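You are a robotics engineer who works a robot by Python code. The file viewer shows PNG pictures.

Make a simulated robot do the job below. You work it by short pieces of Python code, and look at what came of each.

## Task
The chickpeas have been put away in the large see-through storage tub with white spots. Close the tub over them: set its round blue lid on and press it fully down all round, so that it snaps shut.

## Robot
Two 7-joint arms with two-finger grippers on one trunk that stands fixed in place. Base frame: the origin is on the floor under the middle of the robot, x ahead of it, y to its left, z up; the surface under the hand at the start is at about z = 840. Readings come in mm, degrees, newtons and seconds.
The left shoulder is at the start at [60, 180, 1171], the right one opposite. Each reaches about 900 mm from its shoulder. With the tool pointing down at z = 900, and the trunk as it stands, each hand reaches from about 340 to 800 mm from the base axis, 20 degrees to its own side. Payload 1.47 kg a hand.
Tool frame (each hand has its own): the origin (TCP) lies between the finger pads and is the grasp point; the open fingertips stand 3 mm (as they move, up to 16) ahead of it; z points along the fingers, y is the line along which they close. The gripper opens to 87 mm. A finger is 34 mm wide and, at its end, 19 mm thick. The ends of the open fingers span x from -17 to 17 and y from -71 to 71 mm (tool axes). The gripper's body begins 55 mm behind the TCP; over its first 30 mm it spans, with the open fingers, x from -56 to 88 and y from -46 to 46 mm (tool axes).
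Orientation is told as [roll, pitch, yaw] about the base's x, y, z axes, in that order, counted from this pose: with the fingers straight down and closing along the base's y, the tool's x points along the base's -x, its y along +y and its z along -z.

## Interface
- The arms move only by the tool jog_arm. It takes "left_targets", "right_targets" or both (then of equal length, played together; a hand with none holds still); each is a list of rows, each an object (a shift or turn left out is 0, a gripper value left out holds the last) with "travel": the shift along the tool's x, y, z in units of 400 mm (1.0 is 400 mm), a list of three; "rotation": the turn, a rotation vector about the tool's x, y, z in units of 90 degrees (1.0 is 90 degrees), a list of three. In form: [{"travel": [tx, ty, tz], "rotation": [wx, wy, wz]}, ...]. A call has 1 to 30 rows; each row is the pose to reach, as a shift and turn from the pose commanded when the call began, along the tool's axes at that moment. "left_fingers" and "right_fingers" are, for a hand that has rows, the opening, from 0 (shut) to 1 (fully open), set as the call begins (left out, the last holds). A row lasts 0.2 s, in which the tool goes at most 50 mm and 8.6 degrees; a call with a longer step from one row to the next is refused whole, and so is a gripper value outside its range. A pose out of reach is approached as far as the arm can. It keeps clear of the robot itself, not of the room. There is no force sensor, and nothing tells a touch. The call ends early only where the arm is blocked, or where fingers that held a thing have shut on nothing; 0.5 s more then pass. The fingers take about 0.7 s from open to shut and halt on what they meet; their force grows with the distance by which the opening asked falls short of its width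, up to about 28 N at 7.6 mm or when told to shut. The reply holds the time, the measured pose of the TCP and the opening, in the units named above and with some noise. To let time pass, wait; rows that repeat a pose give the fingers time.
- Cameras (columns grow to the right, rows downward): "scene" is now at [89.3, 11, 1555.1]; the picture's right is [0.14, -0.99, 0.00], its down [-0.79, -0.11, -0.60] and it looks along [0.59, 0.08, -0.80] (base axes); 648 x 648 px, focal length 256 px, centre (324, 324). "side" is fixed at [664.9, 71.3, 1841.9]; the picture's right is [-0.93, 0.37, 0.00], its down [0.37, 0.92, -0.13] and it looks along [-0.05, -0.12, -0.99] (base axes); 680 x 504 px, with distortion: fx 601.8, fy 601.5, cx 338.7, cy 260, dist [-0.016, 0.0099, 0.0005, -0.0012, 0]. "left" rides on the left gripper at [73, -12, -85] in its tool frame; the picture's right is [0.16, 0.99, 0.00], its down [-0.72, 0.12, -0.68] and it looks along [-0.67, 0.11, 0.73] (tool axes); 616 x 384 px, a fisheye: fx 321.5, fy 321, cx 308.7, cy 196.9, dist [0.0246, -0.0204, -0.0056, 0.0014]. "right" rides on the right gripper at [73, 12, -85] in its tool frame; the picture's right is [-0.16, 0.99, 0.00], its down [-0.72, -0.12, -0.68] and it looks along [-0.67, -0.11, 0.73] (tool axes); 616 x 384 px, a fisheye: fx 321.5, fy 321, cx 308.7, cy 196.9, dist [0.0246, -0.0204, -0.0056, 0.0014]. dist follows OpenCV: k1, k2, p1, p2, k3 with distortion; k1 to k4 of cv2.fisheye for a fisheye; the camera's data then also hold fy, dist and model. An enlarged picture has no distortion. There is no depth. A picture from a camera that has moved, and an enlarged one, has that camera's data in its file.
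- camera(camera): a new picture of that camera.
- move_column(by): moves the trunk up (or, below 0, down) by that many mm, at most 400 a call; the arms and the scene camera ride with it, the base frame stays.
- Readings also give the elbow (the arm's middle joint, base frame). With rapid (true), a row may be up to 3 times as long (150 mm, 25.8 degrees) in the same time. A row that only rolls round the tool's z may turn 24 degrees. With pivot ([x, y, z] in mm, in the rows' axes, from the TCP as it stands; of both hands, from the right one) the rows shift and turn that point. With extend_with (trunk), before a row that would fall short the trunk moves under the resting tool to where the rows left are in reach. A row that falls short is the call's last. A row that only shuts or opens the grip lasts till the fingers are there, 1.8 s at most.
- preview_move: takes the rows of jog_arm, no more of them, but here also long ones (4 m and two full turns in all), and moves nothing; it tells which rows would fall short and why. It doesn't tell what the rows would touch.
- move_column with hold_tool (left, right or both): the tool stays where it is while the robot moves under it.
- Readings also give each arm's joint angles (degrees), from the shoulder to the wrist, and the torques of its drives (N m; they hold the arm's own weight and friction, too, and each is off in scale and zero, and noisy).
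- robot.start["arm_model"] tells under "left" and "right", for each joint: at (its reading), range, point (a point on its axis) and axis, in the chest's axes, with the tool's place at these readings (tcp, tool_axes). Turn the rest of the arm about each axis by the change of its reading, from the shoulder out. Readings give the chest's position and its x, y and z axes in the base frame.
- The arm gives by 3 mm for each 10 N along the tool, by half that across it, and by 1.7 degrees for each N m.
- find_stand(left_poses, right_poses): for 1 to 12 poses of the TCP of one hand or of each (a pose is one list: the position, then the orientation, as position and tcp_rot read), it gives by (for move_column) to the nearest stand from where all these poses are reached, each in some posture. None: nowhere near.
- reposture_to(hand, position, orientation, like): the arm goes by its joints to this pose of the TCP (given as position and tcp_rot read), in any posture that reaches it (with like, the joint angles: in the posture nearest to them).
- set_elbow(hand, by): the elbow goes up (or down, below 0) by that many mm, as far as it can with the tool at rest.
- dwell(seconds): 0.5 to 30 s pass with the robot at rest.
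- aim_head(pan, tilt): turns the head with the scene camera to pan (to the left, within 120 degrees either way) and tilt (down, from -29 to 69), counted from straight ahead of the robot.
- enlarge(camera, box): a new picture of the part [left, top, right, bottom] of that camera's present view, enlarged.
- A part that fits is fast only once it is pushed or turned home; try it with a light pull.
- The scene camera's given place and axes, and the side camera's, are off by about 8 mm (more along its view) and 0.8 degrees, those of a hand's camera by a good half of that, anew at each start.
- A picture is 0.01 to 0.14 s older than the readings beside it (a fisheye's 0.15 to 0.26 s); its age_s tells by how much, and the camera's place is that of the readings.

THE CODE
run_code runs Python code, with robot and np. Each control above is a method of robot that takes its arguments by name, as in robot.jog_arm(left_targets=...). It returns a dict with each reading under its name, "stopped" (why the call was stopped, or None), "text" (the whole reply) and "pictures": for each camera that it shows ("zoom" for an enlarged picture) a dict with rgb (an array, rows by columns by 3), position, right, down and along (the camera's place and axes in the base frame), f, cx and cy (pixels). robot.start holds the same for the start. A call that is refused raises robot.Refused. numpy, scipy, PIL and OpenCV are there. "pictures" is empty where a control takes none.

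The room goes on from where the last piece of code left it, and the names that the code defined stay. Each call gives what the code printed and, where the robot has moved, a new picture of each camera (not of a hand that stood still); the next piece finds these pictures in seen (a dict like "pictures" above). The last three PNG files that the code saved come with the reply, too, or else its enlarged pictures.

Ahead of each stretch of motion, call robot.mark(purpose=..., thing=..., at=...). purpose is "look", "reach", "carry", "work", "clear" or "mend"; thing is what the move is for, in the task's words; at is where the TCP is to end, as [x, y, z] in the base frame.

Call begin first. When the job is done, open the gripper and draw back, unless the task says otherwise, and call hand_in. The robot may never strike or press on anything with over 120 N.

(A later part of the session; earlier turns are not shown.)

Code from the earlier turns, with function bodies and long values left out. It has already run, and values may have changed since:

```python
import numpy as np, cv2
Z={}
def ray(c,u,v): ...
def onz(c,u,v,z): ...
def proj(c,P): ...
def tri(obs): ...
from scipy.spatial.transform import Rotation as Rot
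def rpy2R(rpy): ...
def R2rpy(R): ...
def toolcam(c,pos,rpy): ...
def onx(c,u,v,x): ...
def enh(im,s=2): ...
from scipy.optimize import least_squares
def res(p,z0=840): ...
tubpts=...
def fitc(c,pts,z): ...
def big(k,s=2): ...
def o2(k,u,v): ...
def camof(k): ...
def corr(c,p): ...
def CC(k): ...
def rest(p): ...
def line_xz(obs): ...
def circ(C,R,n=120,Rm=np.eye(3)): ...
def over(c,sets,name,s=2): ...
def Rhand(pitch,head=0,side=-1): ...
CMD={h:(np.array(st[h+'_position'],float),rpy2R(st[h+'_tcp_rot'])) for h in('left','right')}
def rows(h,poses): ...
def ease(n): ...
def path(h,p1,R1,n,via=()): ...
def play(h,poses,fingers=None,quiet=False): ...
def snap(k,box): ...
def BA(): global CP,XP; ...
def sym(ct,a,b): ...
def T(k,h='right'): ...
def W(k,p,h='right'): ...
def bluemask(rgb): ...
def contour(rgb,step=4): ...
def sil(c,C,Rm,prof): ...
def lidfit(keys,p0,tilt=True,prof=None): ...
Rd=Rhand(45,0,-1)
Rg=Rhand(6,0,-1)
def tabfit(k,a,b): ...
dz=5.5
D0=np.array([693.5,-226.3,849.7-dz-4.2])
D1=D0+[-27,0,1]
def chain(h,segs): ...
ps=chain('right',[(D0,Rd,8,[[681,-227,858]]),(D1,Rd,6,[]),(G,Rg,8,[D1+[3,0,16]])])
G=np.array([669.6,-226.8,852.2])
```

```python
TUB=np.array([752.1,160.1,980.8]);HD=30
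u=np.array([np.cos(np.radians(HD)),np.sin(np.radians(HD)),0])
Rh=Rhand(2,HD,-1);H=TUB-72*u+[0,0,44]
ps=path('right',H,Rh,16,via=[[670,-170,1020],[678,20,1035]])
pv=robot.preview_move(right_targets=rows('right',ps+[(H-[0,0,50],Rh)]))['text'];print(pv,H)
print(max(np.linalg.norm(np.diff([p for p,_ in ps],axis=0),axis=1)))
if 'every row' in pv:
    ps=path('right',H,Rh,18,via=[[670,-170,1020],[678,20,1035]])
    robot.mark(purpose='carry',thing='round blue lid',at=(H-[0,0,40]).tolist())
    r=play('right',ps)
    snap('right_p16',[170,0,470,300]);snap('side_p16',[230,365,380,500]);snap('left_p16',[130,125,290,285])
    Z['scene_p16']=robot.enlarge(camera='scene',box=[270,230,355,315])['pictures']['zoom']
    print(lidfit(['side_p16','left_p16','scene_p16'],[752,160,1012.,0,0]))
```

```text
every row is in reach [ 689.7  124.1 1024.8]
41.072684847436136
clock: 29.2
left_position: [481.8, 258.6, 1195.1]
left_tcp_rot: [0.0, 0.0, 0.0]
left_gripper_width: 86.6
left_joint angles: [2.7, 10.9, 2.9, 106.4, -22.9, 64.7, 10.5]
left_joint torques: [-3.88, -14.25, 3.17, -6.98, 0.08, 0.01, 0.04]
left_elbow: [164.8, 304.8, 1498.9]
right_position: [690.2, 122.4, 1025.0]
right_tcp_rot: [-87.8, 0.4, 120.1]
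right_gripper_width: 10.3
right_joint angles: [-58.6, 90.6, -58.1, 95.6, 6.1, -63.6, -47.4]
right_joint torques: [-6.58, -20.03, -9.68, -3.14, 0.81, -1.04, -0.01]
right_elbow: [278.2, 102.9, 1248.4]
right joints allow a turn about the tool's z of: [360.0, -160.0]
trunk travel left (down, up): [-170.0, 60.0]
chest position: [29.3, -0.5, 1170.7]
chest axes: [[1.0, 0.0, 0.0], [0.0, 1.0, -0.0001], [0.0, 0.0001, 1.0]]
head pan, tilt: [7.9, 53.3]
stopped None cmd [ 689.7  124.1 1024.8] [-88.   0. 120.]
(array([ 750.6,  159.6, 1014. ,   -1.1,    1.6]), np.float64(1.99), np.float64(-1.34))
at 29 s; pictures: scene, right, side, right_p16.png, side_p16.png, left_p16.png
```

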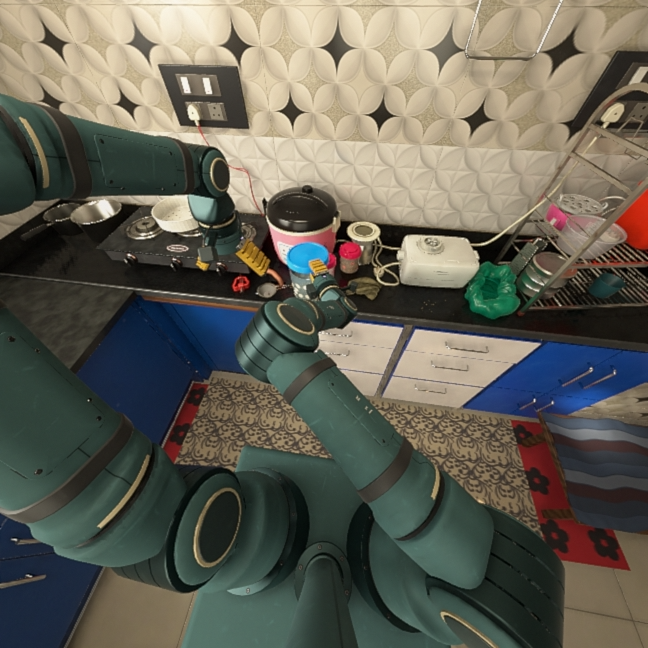

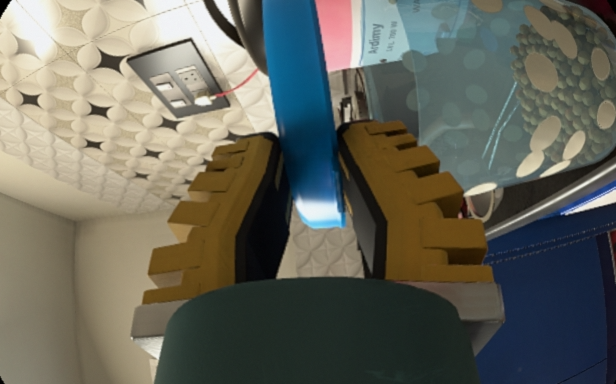

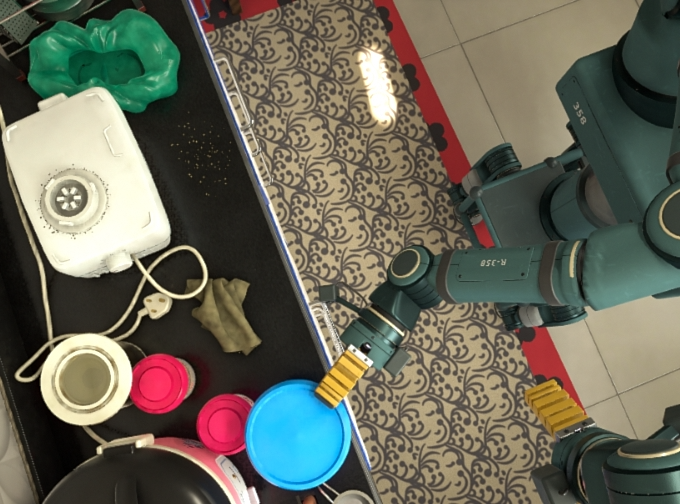

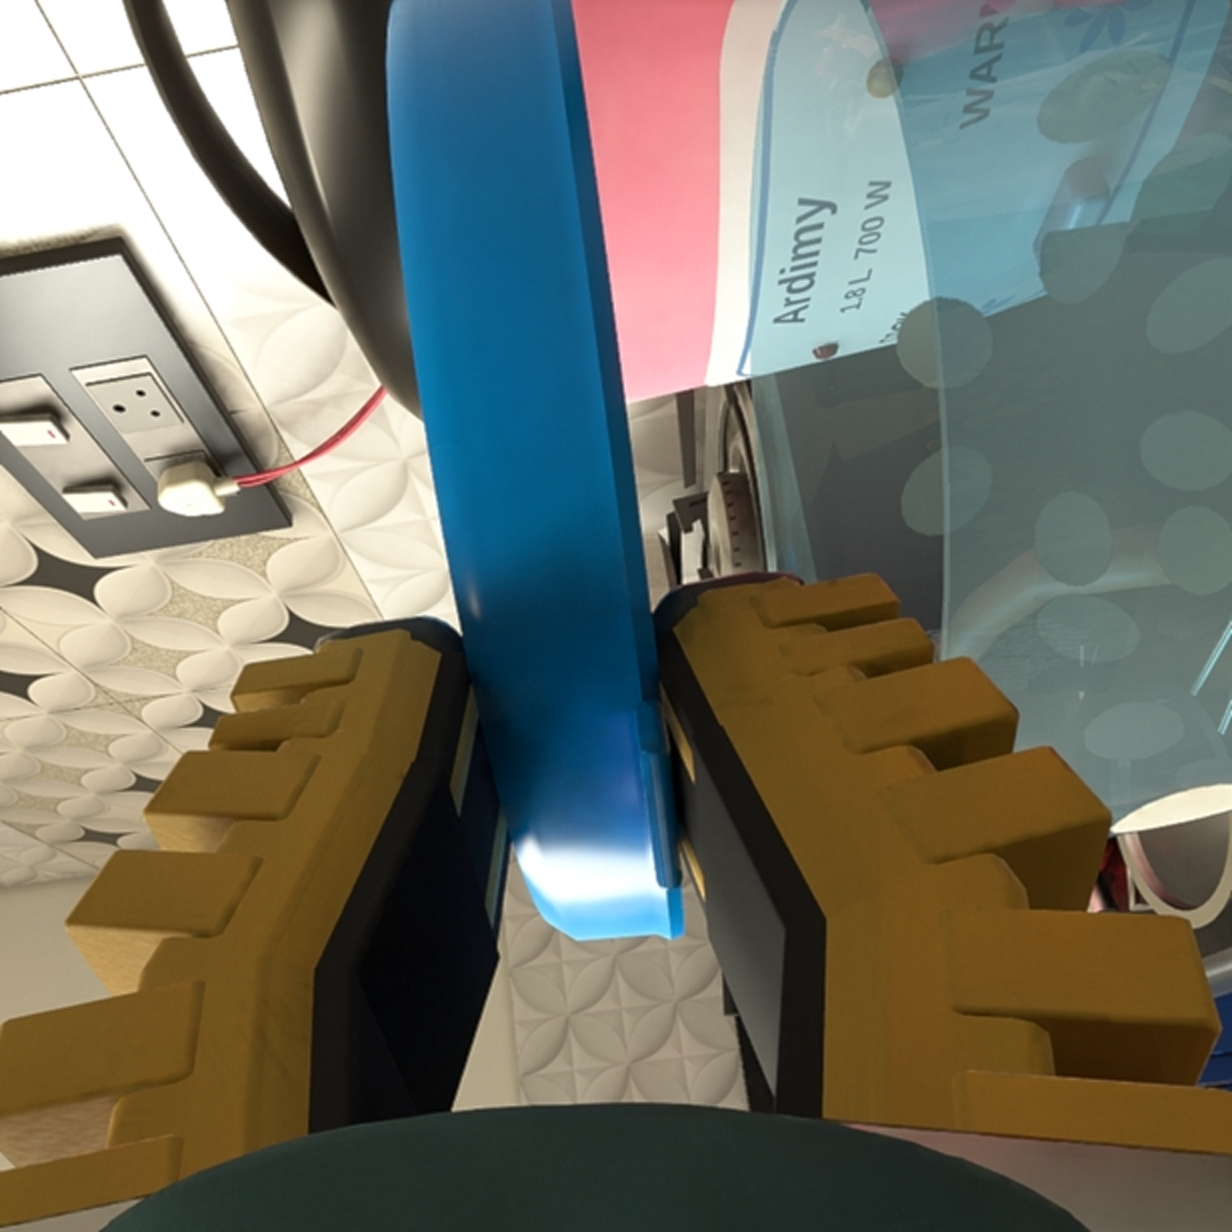

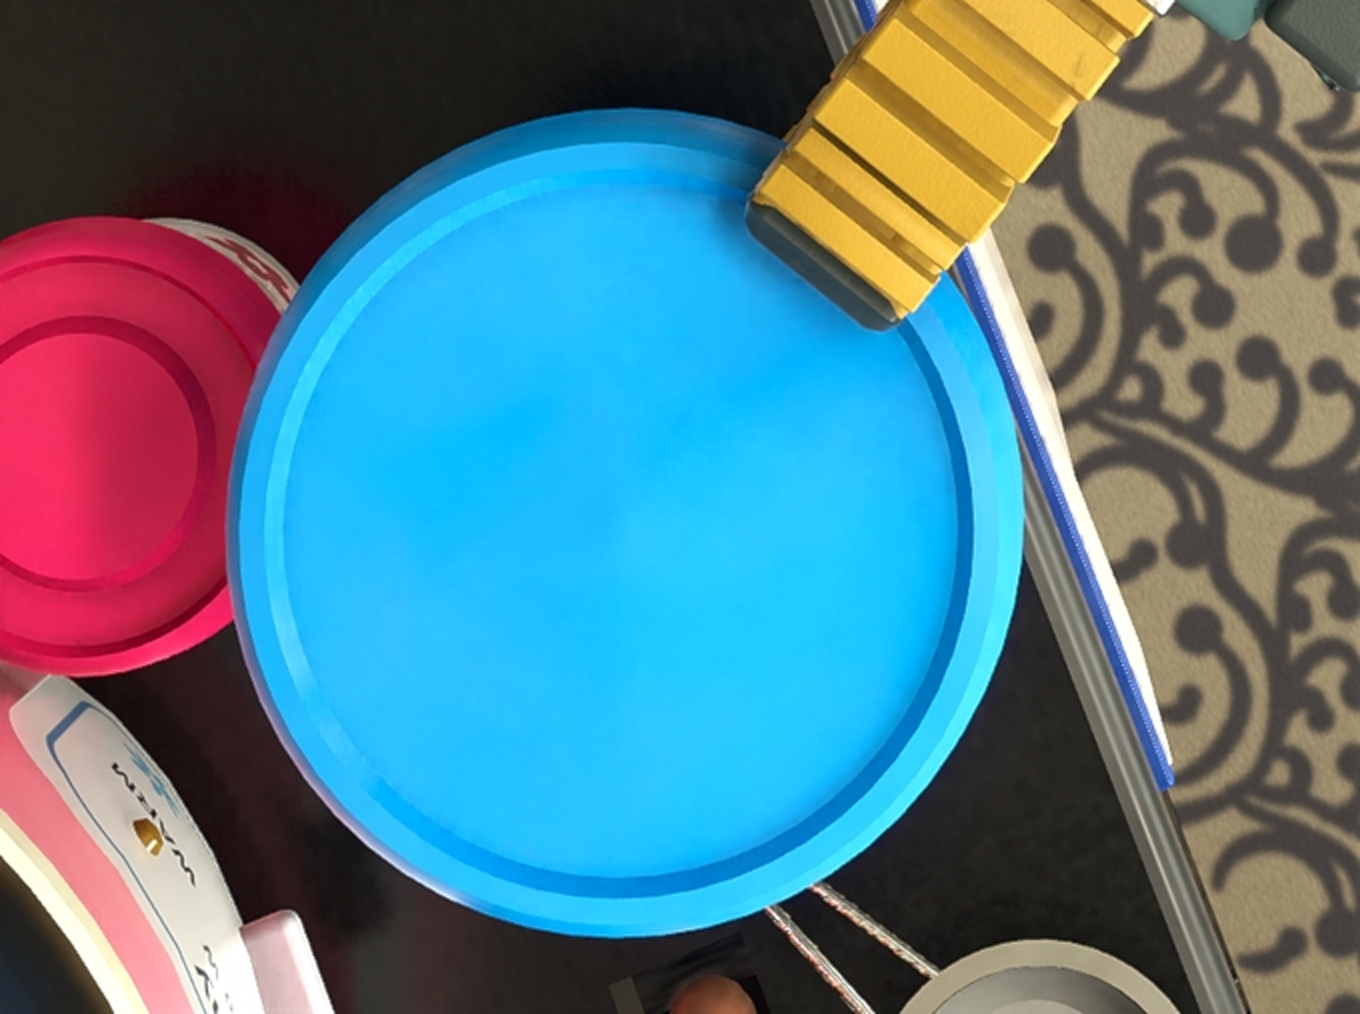

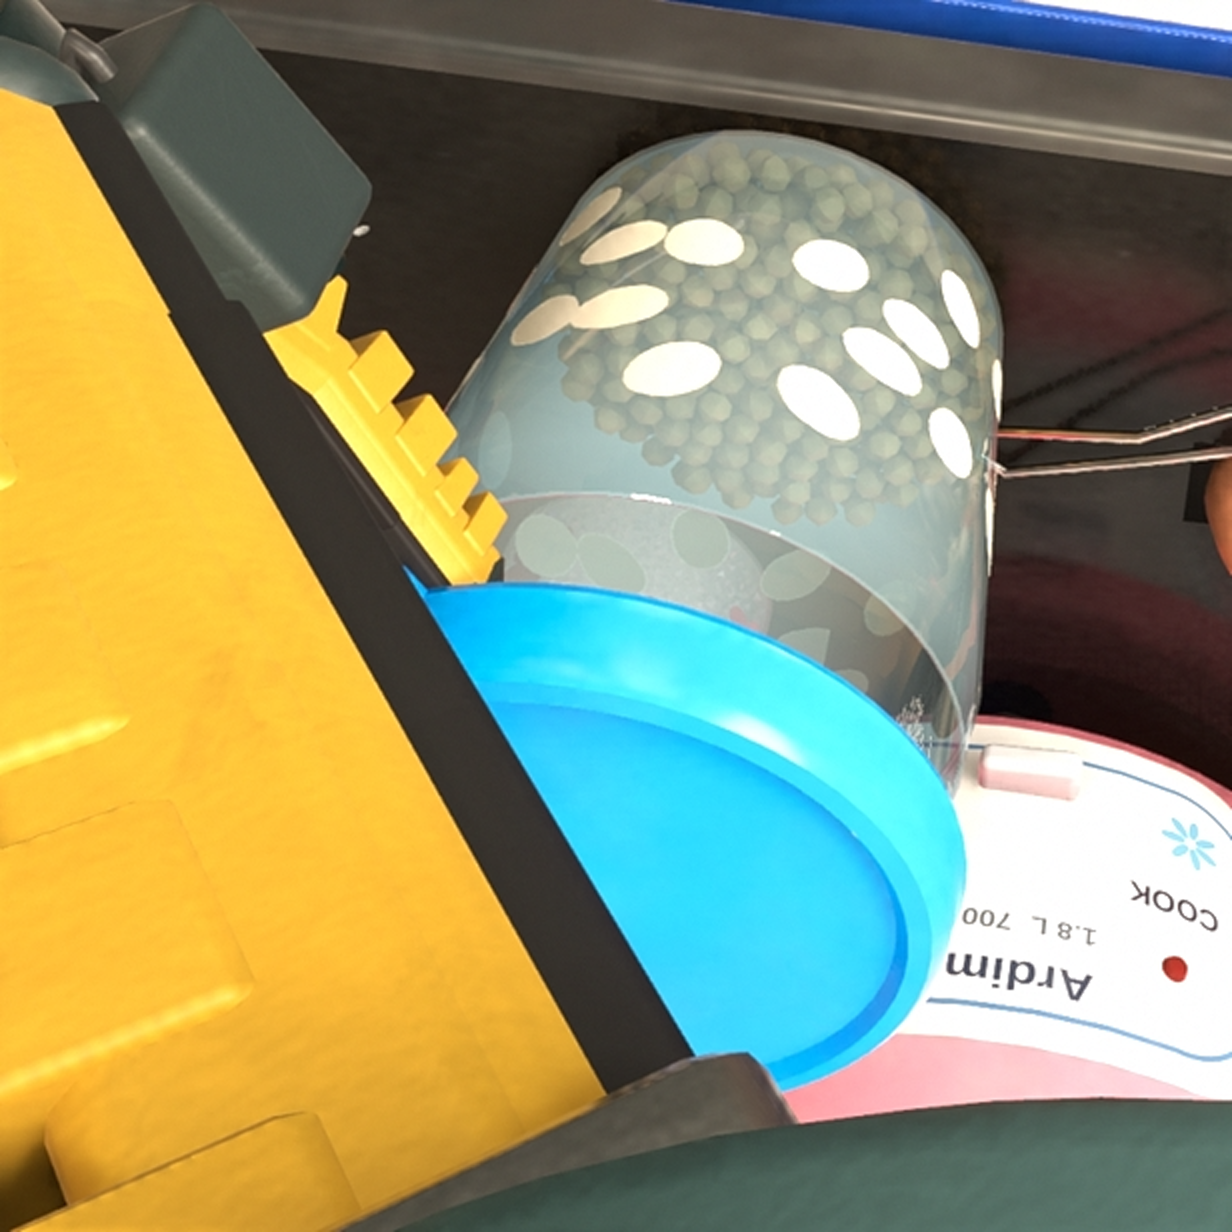

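```python
sp=np.array([(282,520),(290,440),(308,372),(345,300),(400,228),(460,178),(1066,505),(1062,570),(1042,650),(1003,730),(950,797),(890,850),(815,892),(735,914),(655,920),(570,908),(493,878),(425,832),(365,770),(322,700),(293,618),(1050,400),(1035,358)])/2
print('tub side',fitc(CC('side_tub'),sp,981))
for k in ('scene_tub','left_tub'): print(k,fitc(CC(k),tubpts[k],981))
print('side cams',Z['side_tub']['position'],Z['side_p16']['position'],Z['scene_tub']['position'],Z['scene_p16']['position'],Z['left_tub']['position'],Z['left_p16']['position'])
PROF=[(70.6,0),(70.6,1.8),(69.2,15),(66.0,18.6)]
for ks in (['side_p16','scene_p16'],['side_p16','left_p16']): print(lidfit(ks,[752,160,1014.,0,0]))
print(lidfit(['side_p16'],[752,160,1014.,-1,1.5],tilt=False))
# rim in the right hand camera
rp=np.array([(945,640),(946,500),(940,380),(925,250),(900,110),(873,20),(790,0),(770,40),(759,150),(752,300),(753,420),(762,500),(775,570)])/2
c=CC('right_p16')
def dist2(c,P,pts):
    uv=proj(c,P);return np.array([np.min(np.linalg.norm(uv-q,axis=1)) for q in pts])
s=least_squares(lambda p:dist2(c,circ([752,160,p[0]],64,2000),rp),[981.],diff_step=1e-4);print(s.x,s.fun)
Lc=np.array([750.6,159.6,1014]);Lr=Rot.from_rotvec([-1.1,1.6,0],degrees=True).as_matrix()
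for k in ('right_p16','scene_p16','side_p16'):
    over(CC(k),[circ(TUB,64.2,120)]+[circ(Lc+Lr@[0,0,z],r_,120,Lr) for r_,z in (PROF[0],PROF[3])],'o_'+k)
```

```text
tub side (array([751.5, 160.7,  64.3]), np.float64(0.14))
scene_tub (array([751.9, 159.7,  63.8]), np.float64(0.8))
left_tub (array([752.6, 161. ,  63.8]), np.float64(0.56))
side cams [ 664.9   71.3 1841.9] [ 664.9   71.3 1841.9] [  89.3   11.  1555.1] [  89.2   11.1 1555.4] [ 406.9  246.3 1280.1] [ 407.3  247.6 1280.2]
(array([ 750.6,  159.8, 1013. ,   -1.2,    0.2]), np.float64(0.6), np.float64(-0.5))
(array([ 751.2,  159.8, 1012.4,   13.3,   15. ]), np.float64(1.46), np.float64(0.05))
(array([ 750.5,  159.7, 1014. ,   -1. ,    1.5]), np.float64(0.0), np.float64(0.0))
[983.4] [ 1.5  0.5  1.3  3.2  4.8  7.  10.   4.1  4.7  2.8  0.8  1.9  4.2]
at 29 s; pictures: o_right_p16.png, o_scene_p16.png, o_side_p16.png
```

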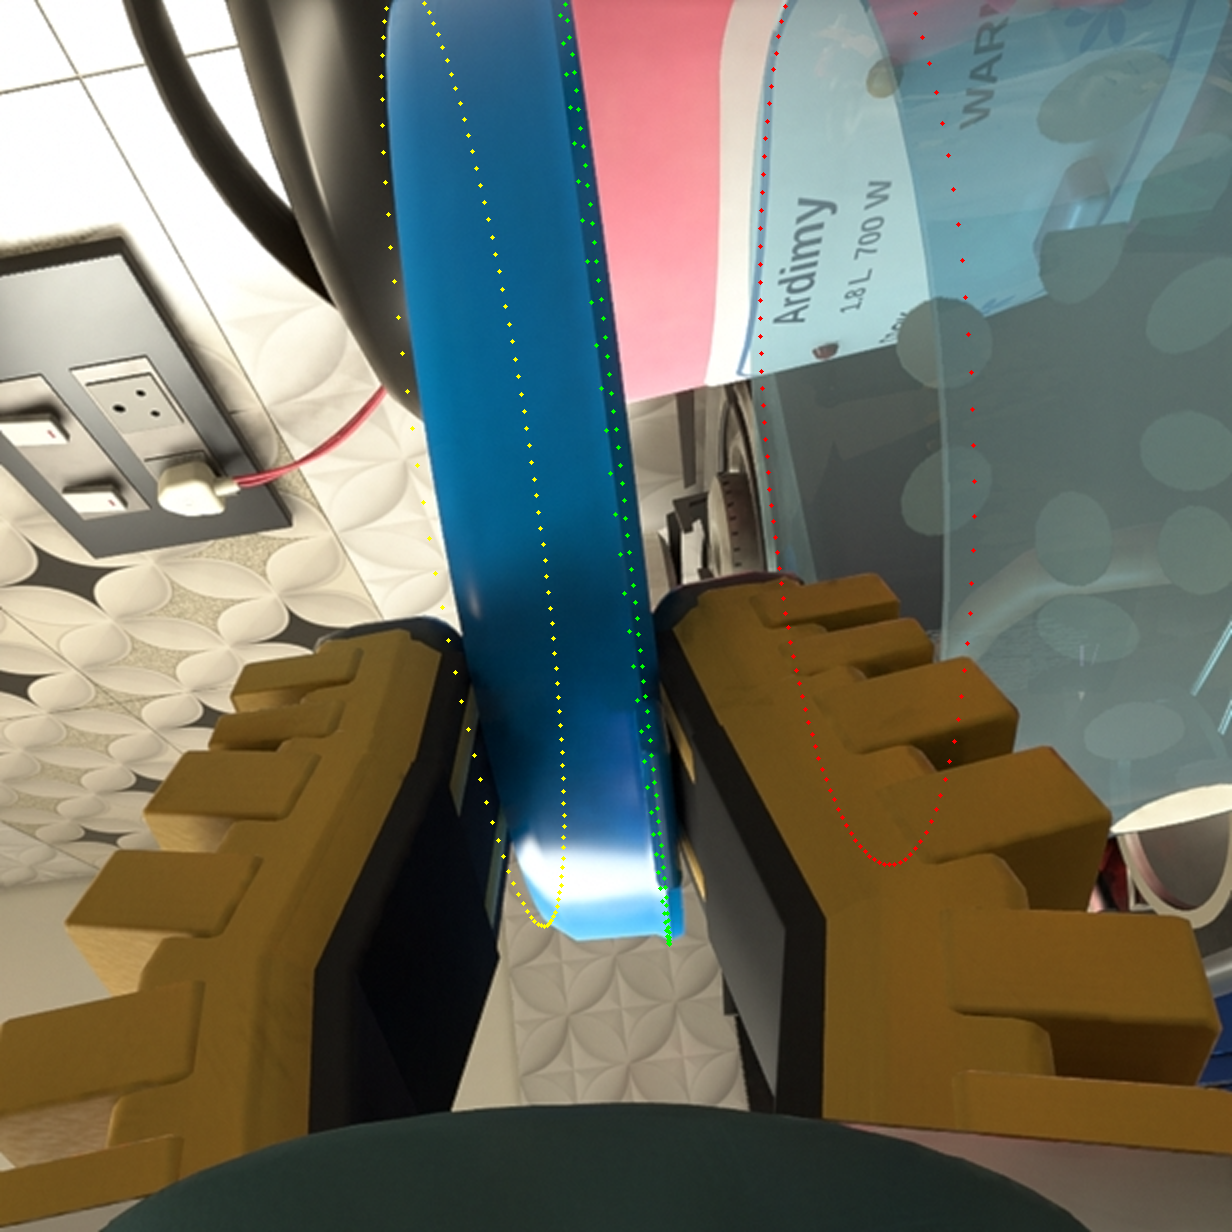

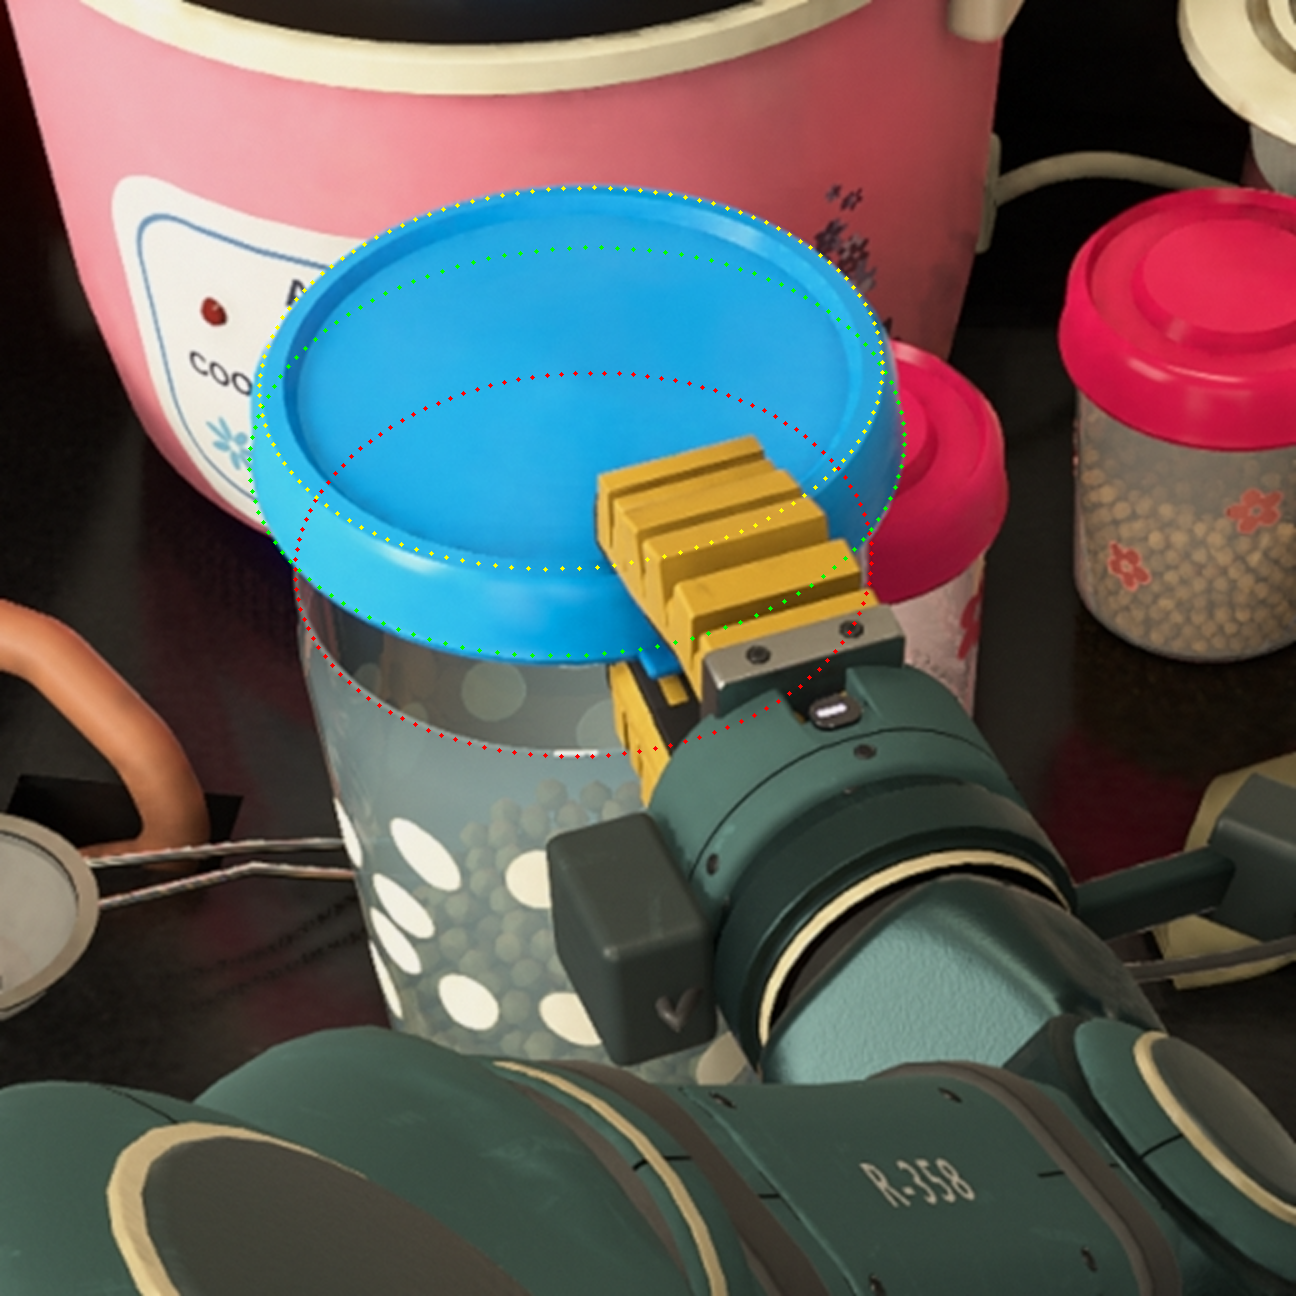

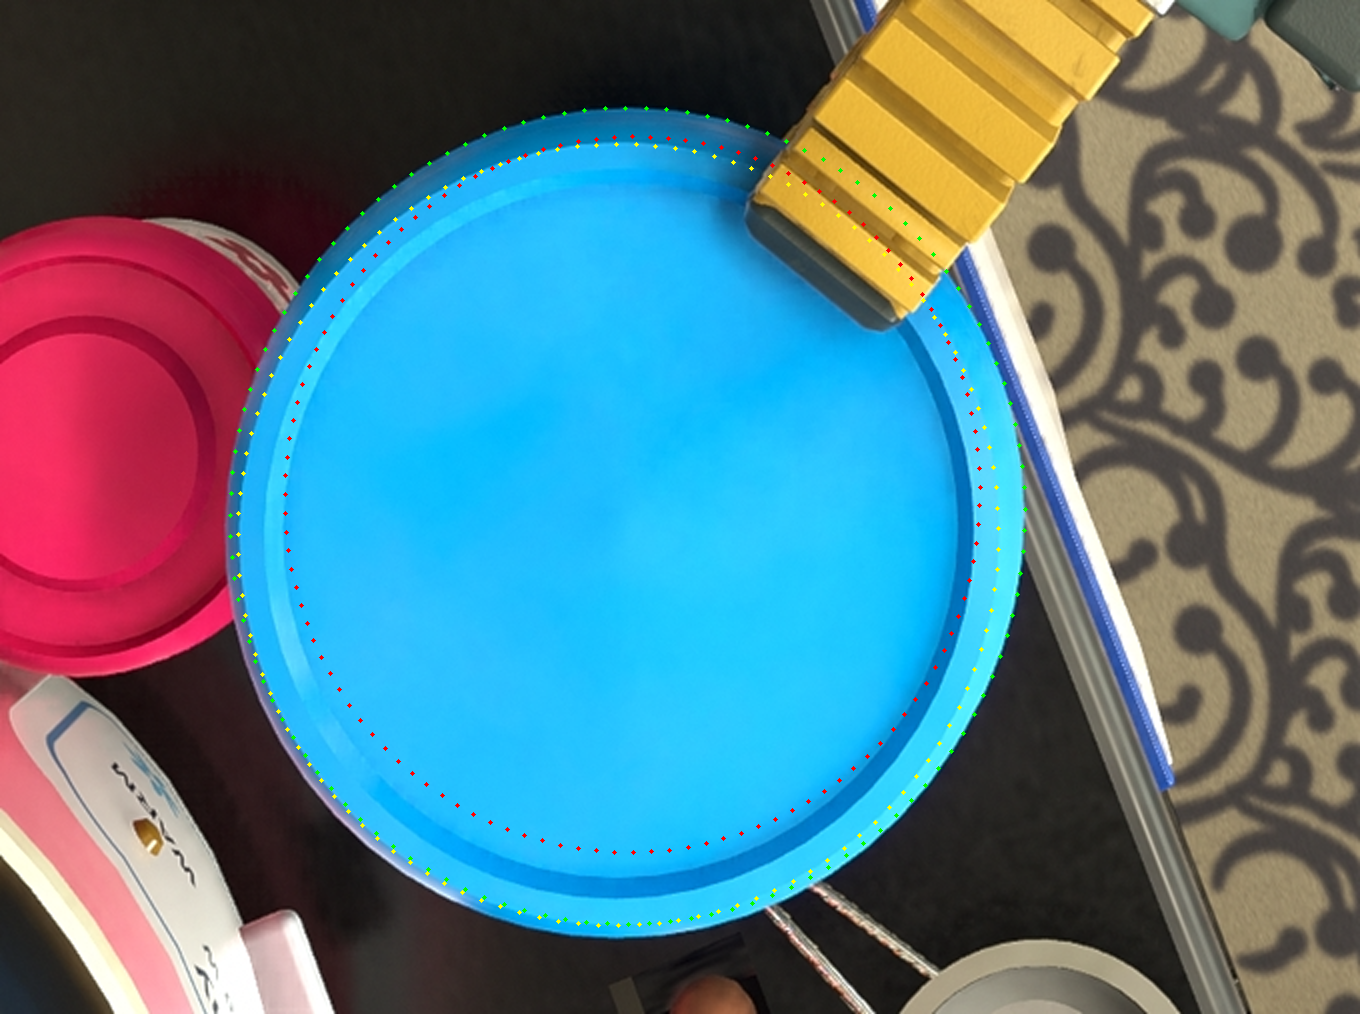

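```python
v=np.array([-u[1],u[0],0]);ez=np.array([0,0,1.])
R1=Rhand(16,HD,-1);P1=H+6.7*u+0.4*v-5*ez
robot.mark(purpose='carry',thing='round blue lid',at=P1.tolist())
r=play('right',path('right',P1,R1,7,via=[H+9*u]))
snap('right_p17',[200,0,480,280]);snap('side_p17',[230,365,380,500]);snap('left_p17',[130,125,290,285])
Z['scene_p17']=robot.enlarge(camera='scene',box=[270,230,355,315])['pictures']['zoom']
print(lidfit(['side_p17','scene_p17'],[753,161,991.,-7,12]))
```

```text
clock: 30.8
left_position: [481.8, 258.5, 1195.1]
left_tcp_rot: [0.0, 0.0, 0.0]
left_gripper_width: 86.6
left_joint angles: [2.7, 10.9, 2.9, 106.4, -22.9, 64.7, 10.5]
left_joint torques: [-3.62, -13.9, 3.33, -6.94, 0.11, 0.02, 0.05]
left_elbow: [164.8, 304.8, 1498.9]
right_position: [696.0, 127.1, 1019.8]
right_tcp_rot: [-74.1, 0.1, 120.1]
right_gripper_width: 9.8
right_joint angles: [-58.6, 85.1, -58.0, 94.5, -10.0, -50.0, -41.4]
right_joint torques: [-6.16, -20.48, -9.2, -4.59, 0.72, -0.74, 0.04]
right_elbow: [275.6, 92.0, 1278.9]
right joints allow a turn about the tool's z of: [360.0, -170.0]
trunk travel left (down, up): [-170.0, 60.0]
chest position: [29.3, -0.6, 1170.7]
chest axes: [[1.0, 0.0, 0.0], [0.0, 1.0, 0.0], [0.0, 0.0, 1.0]]
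head pan, tilt: [7.9, 53.3]
stopped None cmd [ 695.3  127.8 1019.8] [-74.   0. 120.]
(array([753.3, 161.3, 991.8,  -7.9,  11.7]), np.float64(0.7), np.float64(-0.59))
at 31 s; pictures: scene, right, side, right_p17.png, side_p17.png, left_p17.png
```

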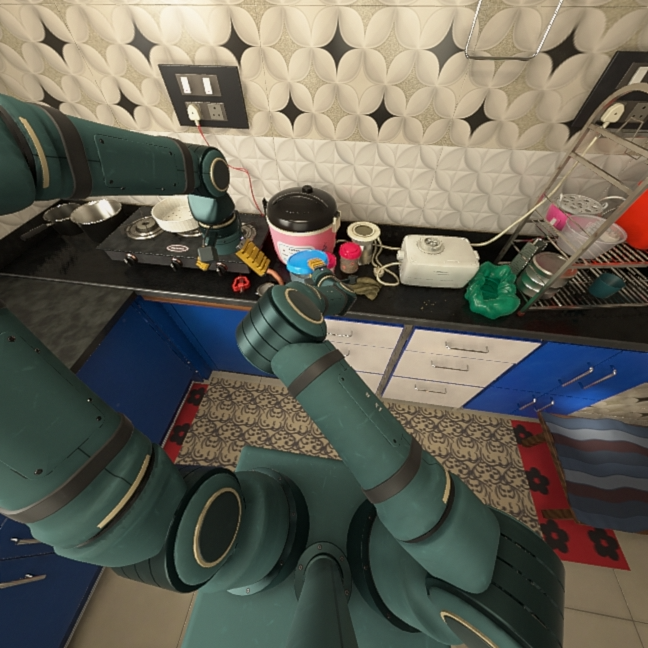

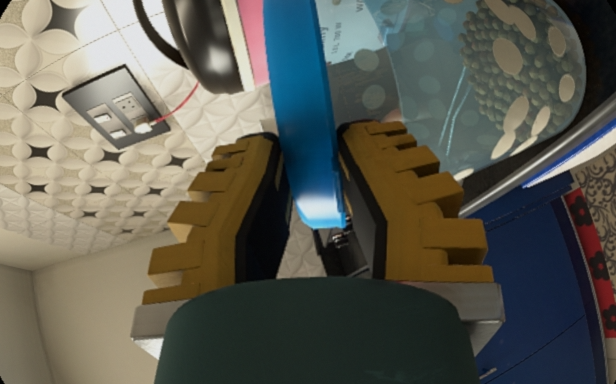

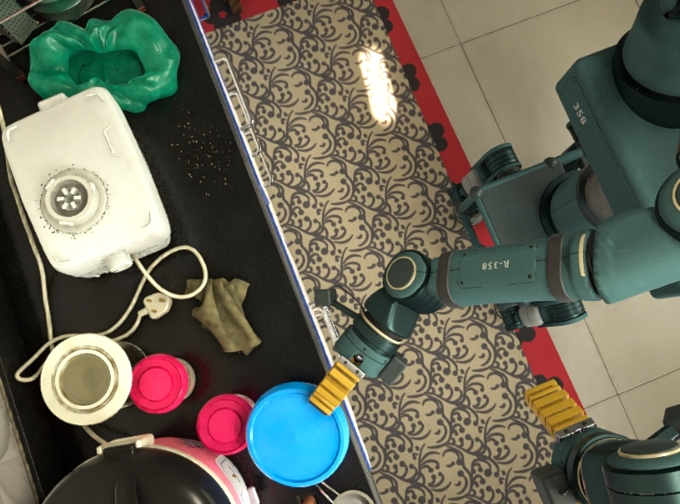

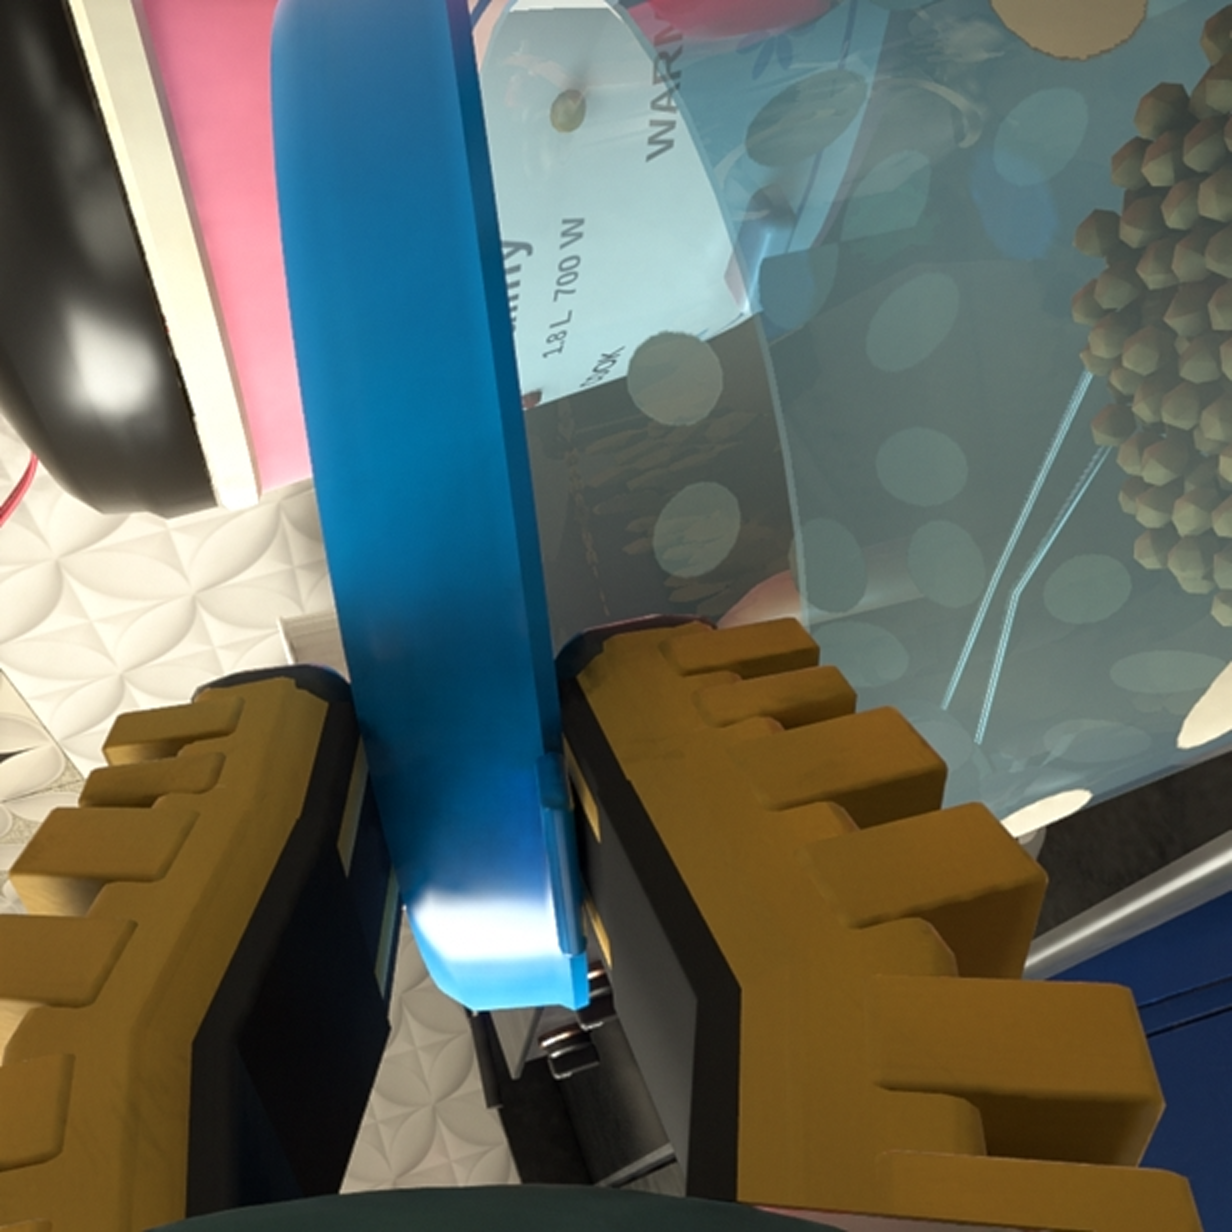

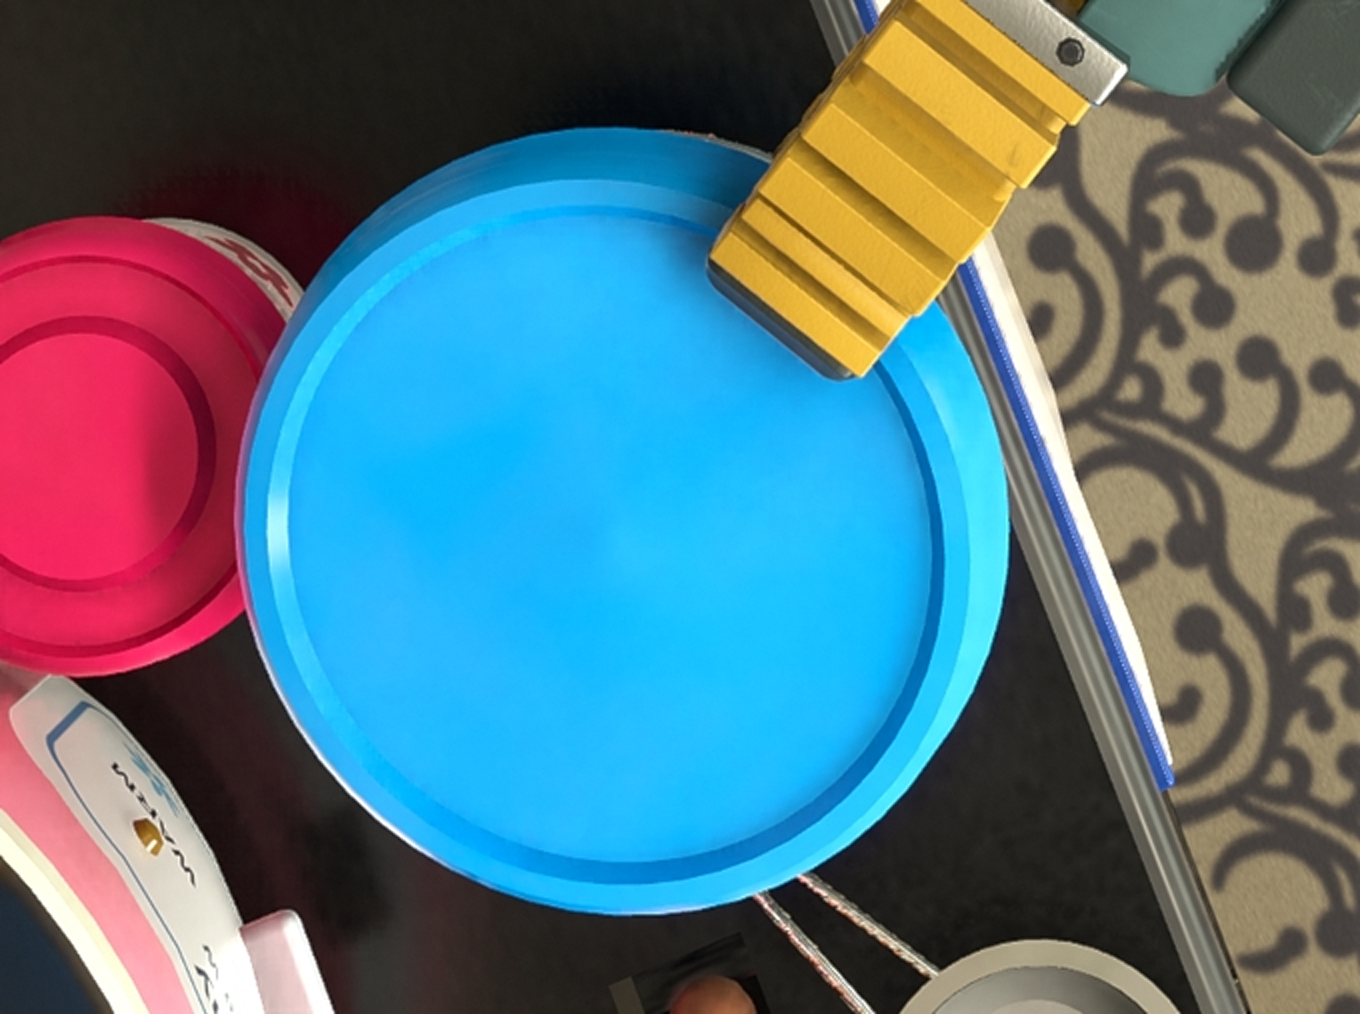

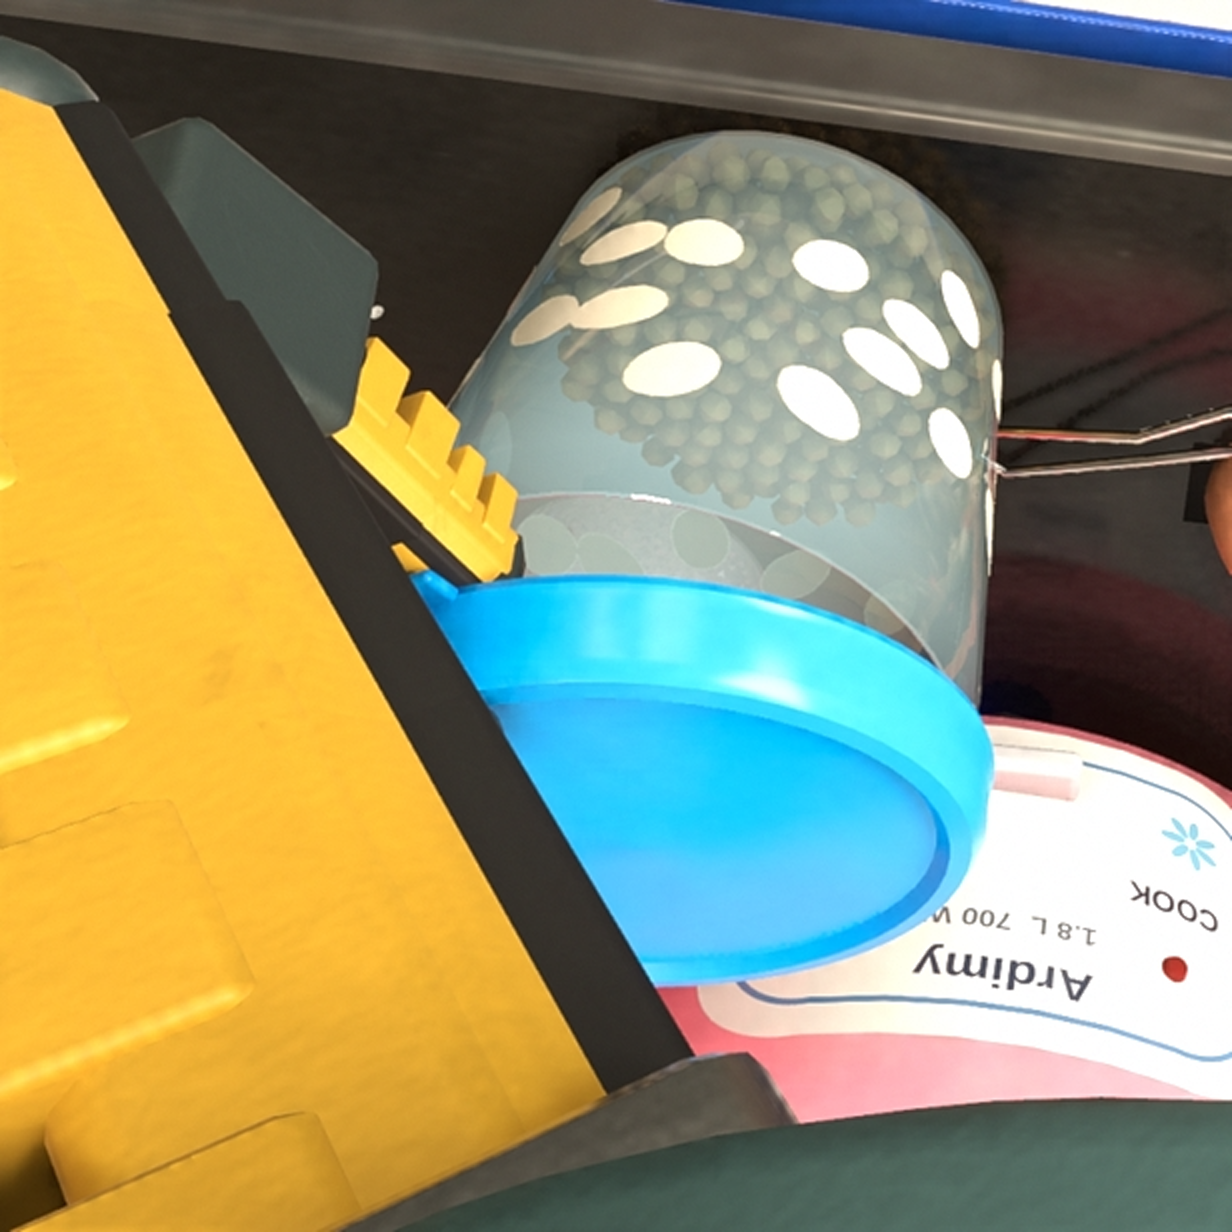

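```python
r=play('right',[(P1,R1)],fingers=0.29)
snap('right_p18',[200,0,480,280]);snap('side_p18',[230,365,380,500]);snap('left_p18',[130,125,290,285])
Z['scene_p18']=robot.enlarge(camera='scene',box=[270,230,355,315])['pictures']['zoom']
print(lidfit(['side_p18','scene_p18'],[753,161,986.,-7,12]))
```

```text
clock: 31.6
left_position: [481.8, 258.5, 1195.1]
left_tcp_rot: [0.0, 0.0, 0.0]
left_gripper_width: 86.6
left_joint angles: [2.7, 10.9, 2.9, 106.4, -22.9, 64.7, 10.5]
left_joint torques: [-4.03, -14.01, 3.56, -7.0, 0.06, -0.04, 0.05]
left_elbow: [164.8, 304.8, 1498.9]
right_position: [696.1, 127.2, 1019.8]
right_tcp_rot: [-74.1, 0.0, 120.1]
right_gripper_width: 26.8
right_joint angles: [-58.5, 85.1, -58.0, 94.5, -10.0, -50.0, -41.4]
right_joint torques: [-6.68, -20.25, -9.35, -4.07, 0.8, -0.85, -0.01]
right_elbow: [275.6, 92.0, 1278.9]
right joints allow a turn about the tool's z of: [360.0, -170.0]
trunk travel left (down, up): [-170.0, 60.0]
chest position: [29.3, -0.6, 1170.7]
chest axes: [[1.0, 0.0, 0.0], [0.0, 1.0, 0.0], [0.0, 0.0, 1.0]]
head pan, tilt: [7.9, 53.3]
stopped None cmd [ 695.3  127.8 1019.8] [-74.   0. 120.]
(array([755.7, 162.1, 982.3, -10.3,  14.8]), np.float64(0.58), np.float64(-0.54))
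at 32 s; pictures: scene, right, side, right_p18.png, side_p18.png, left_p18.png
```

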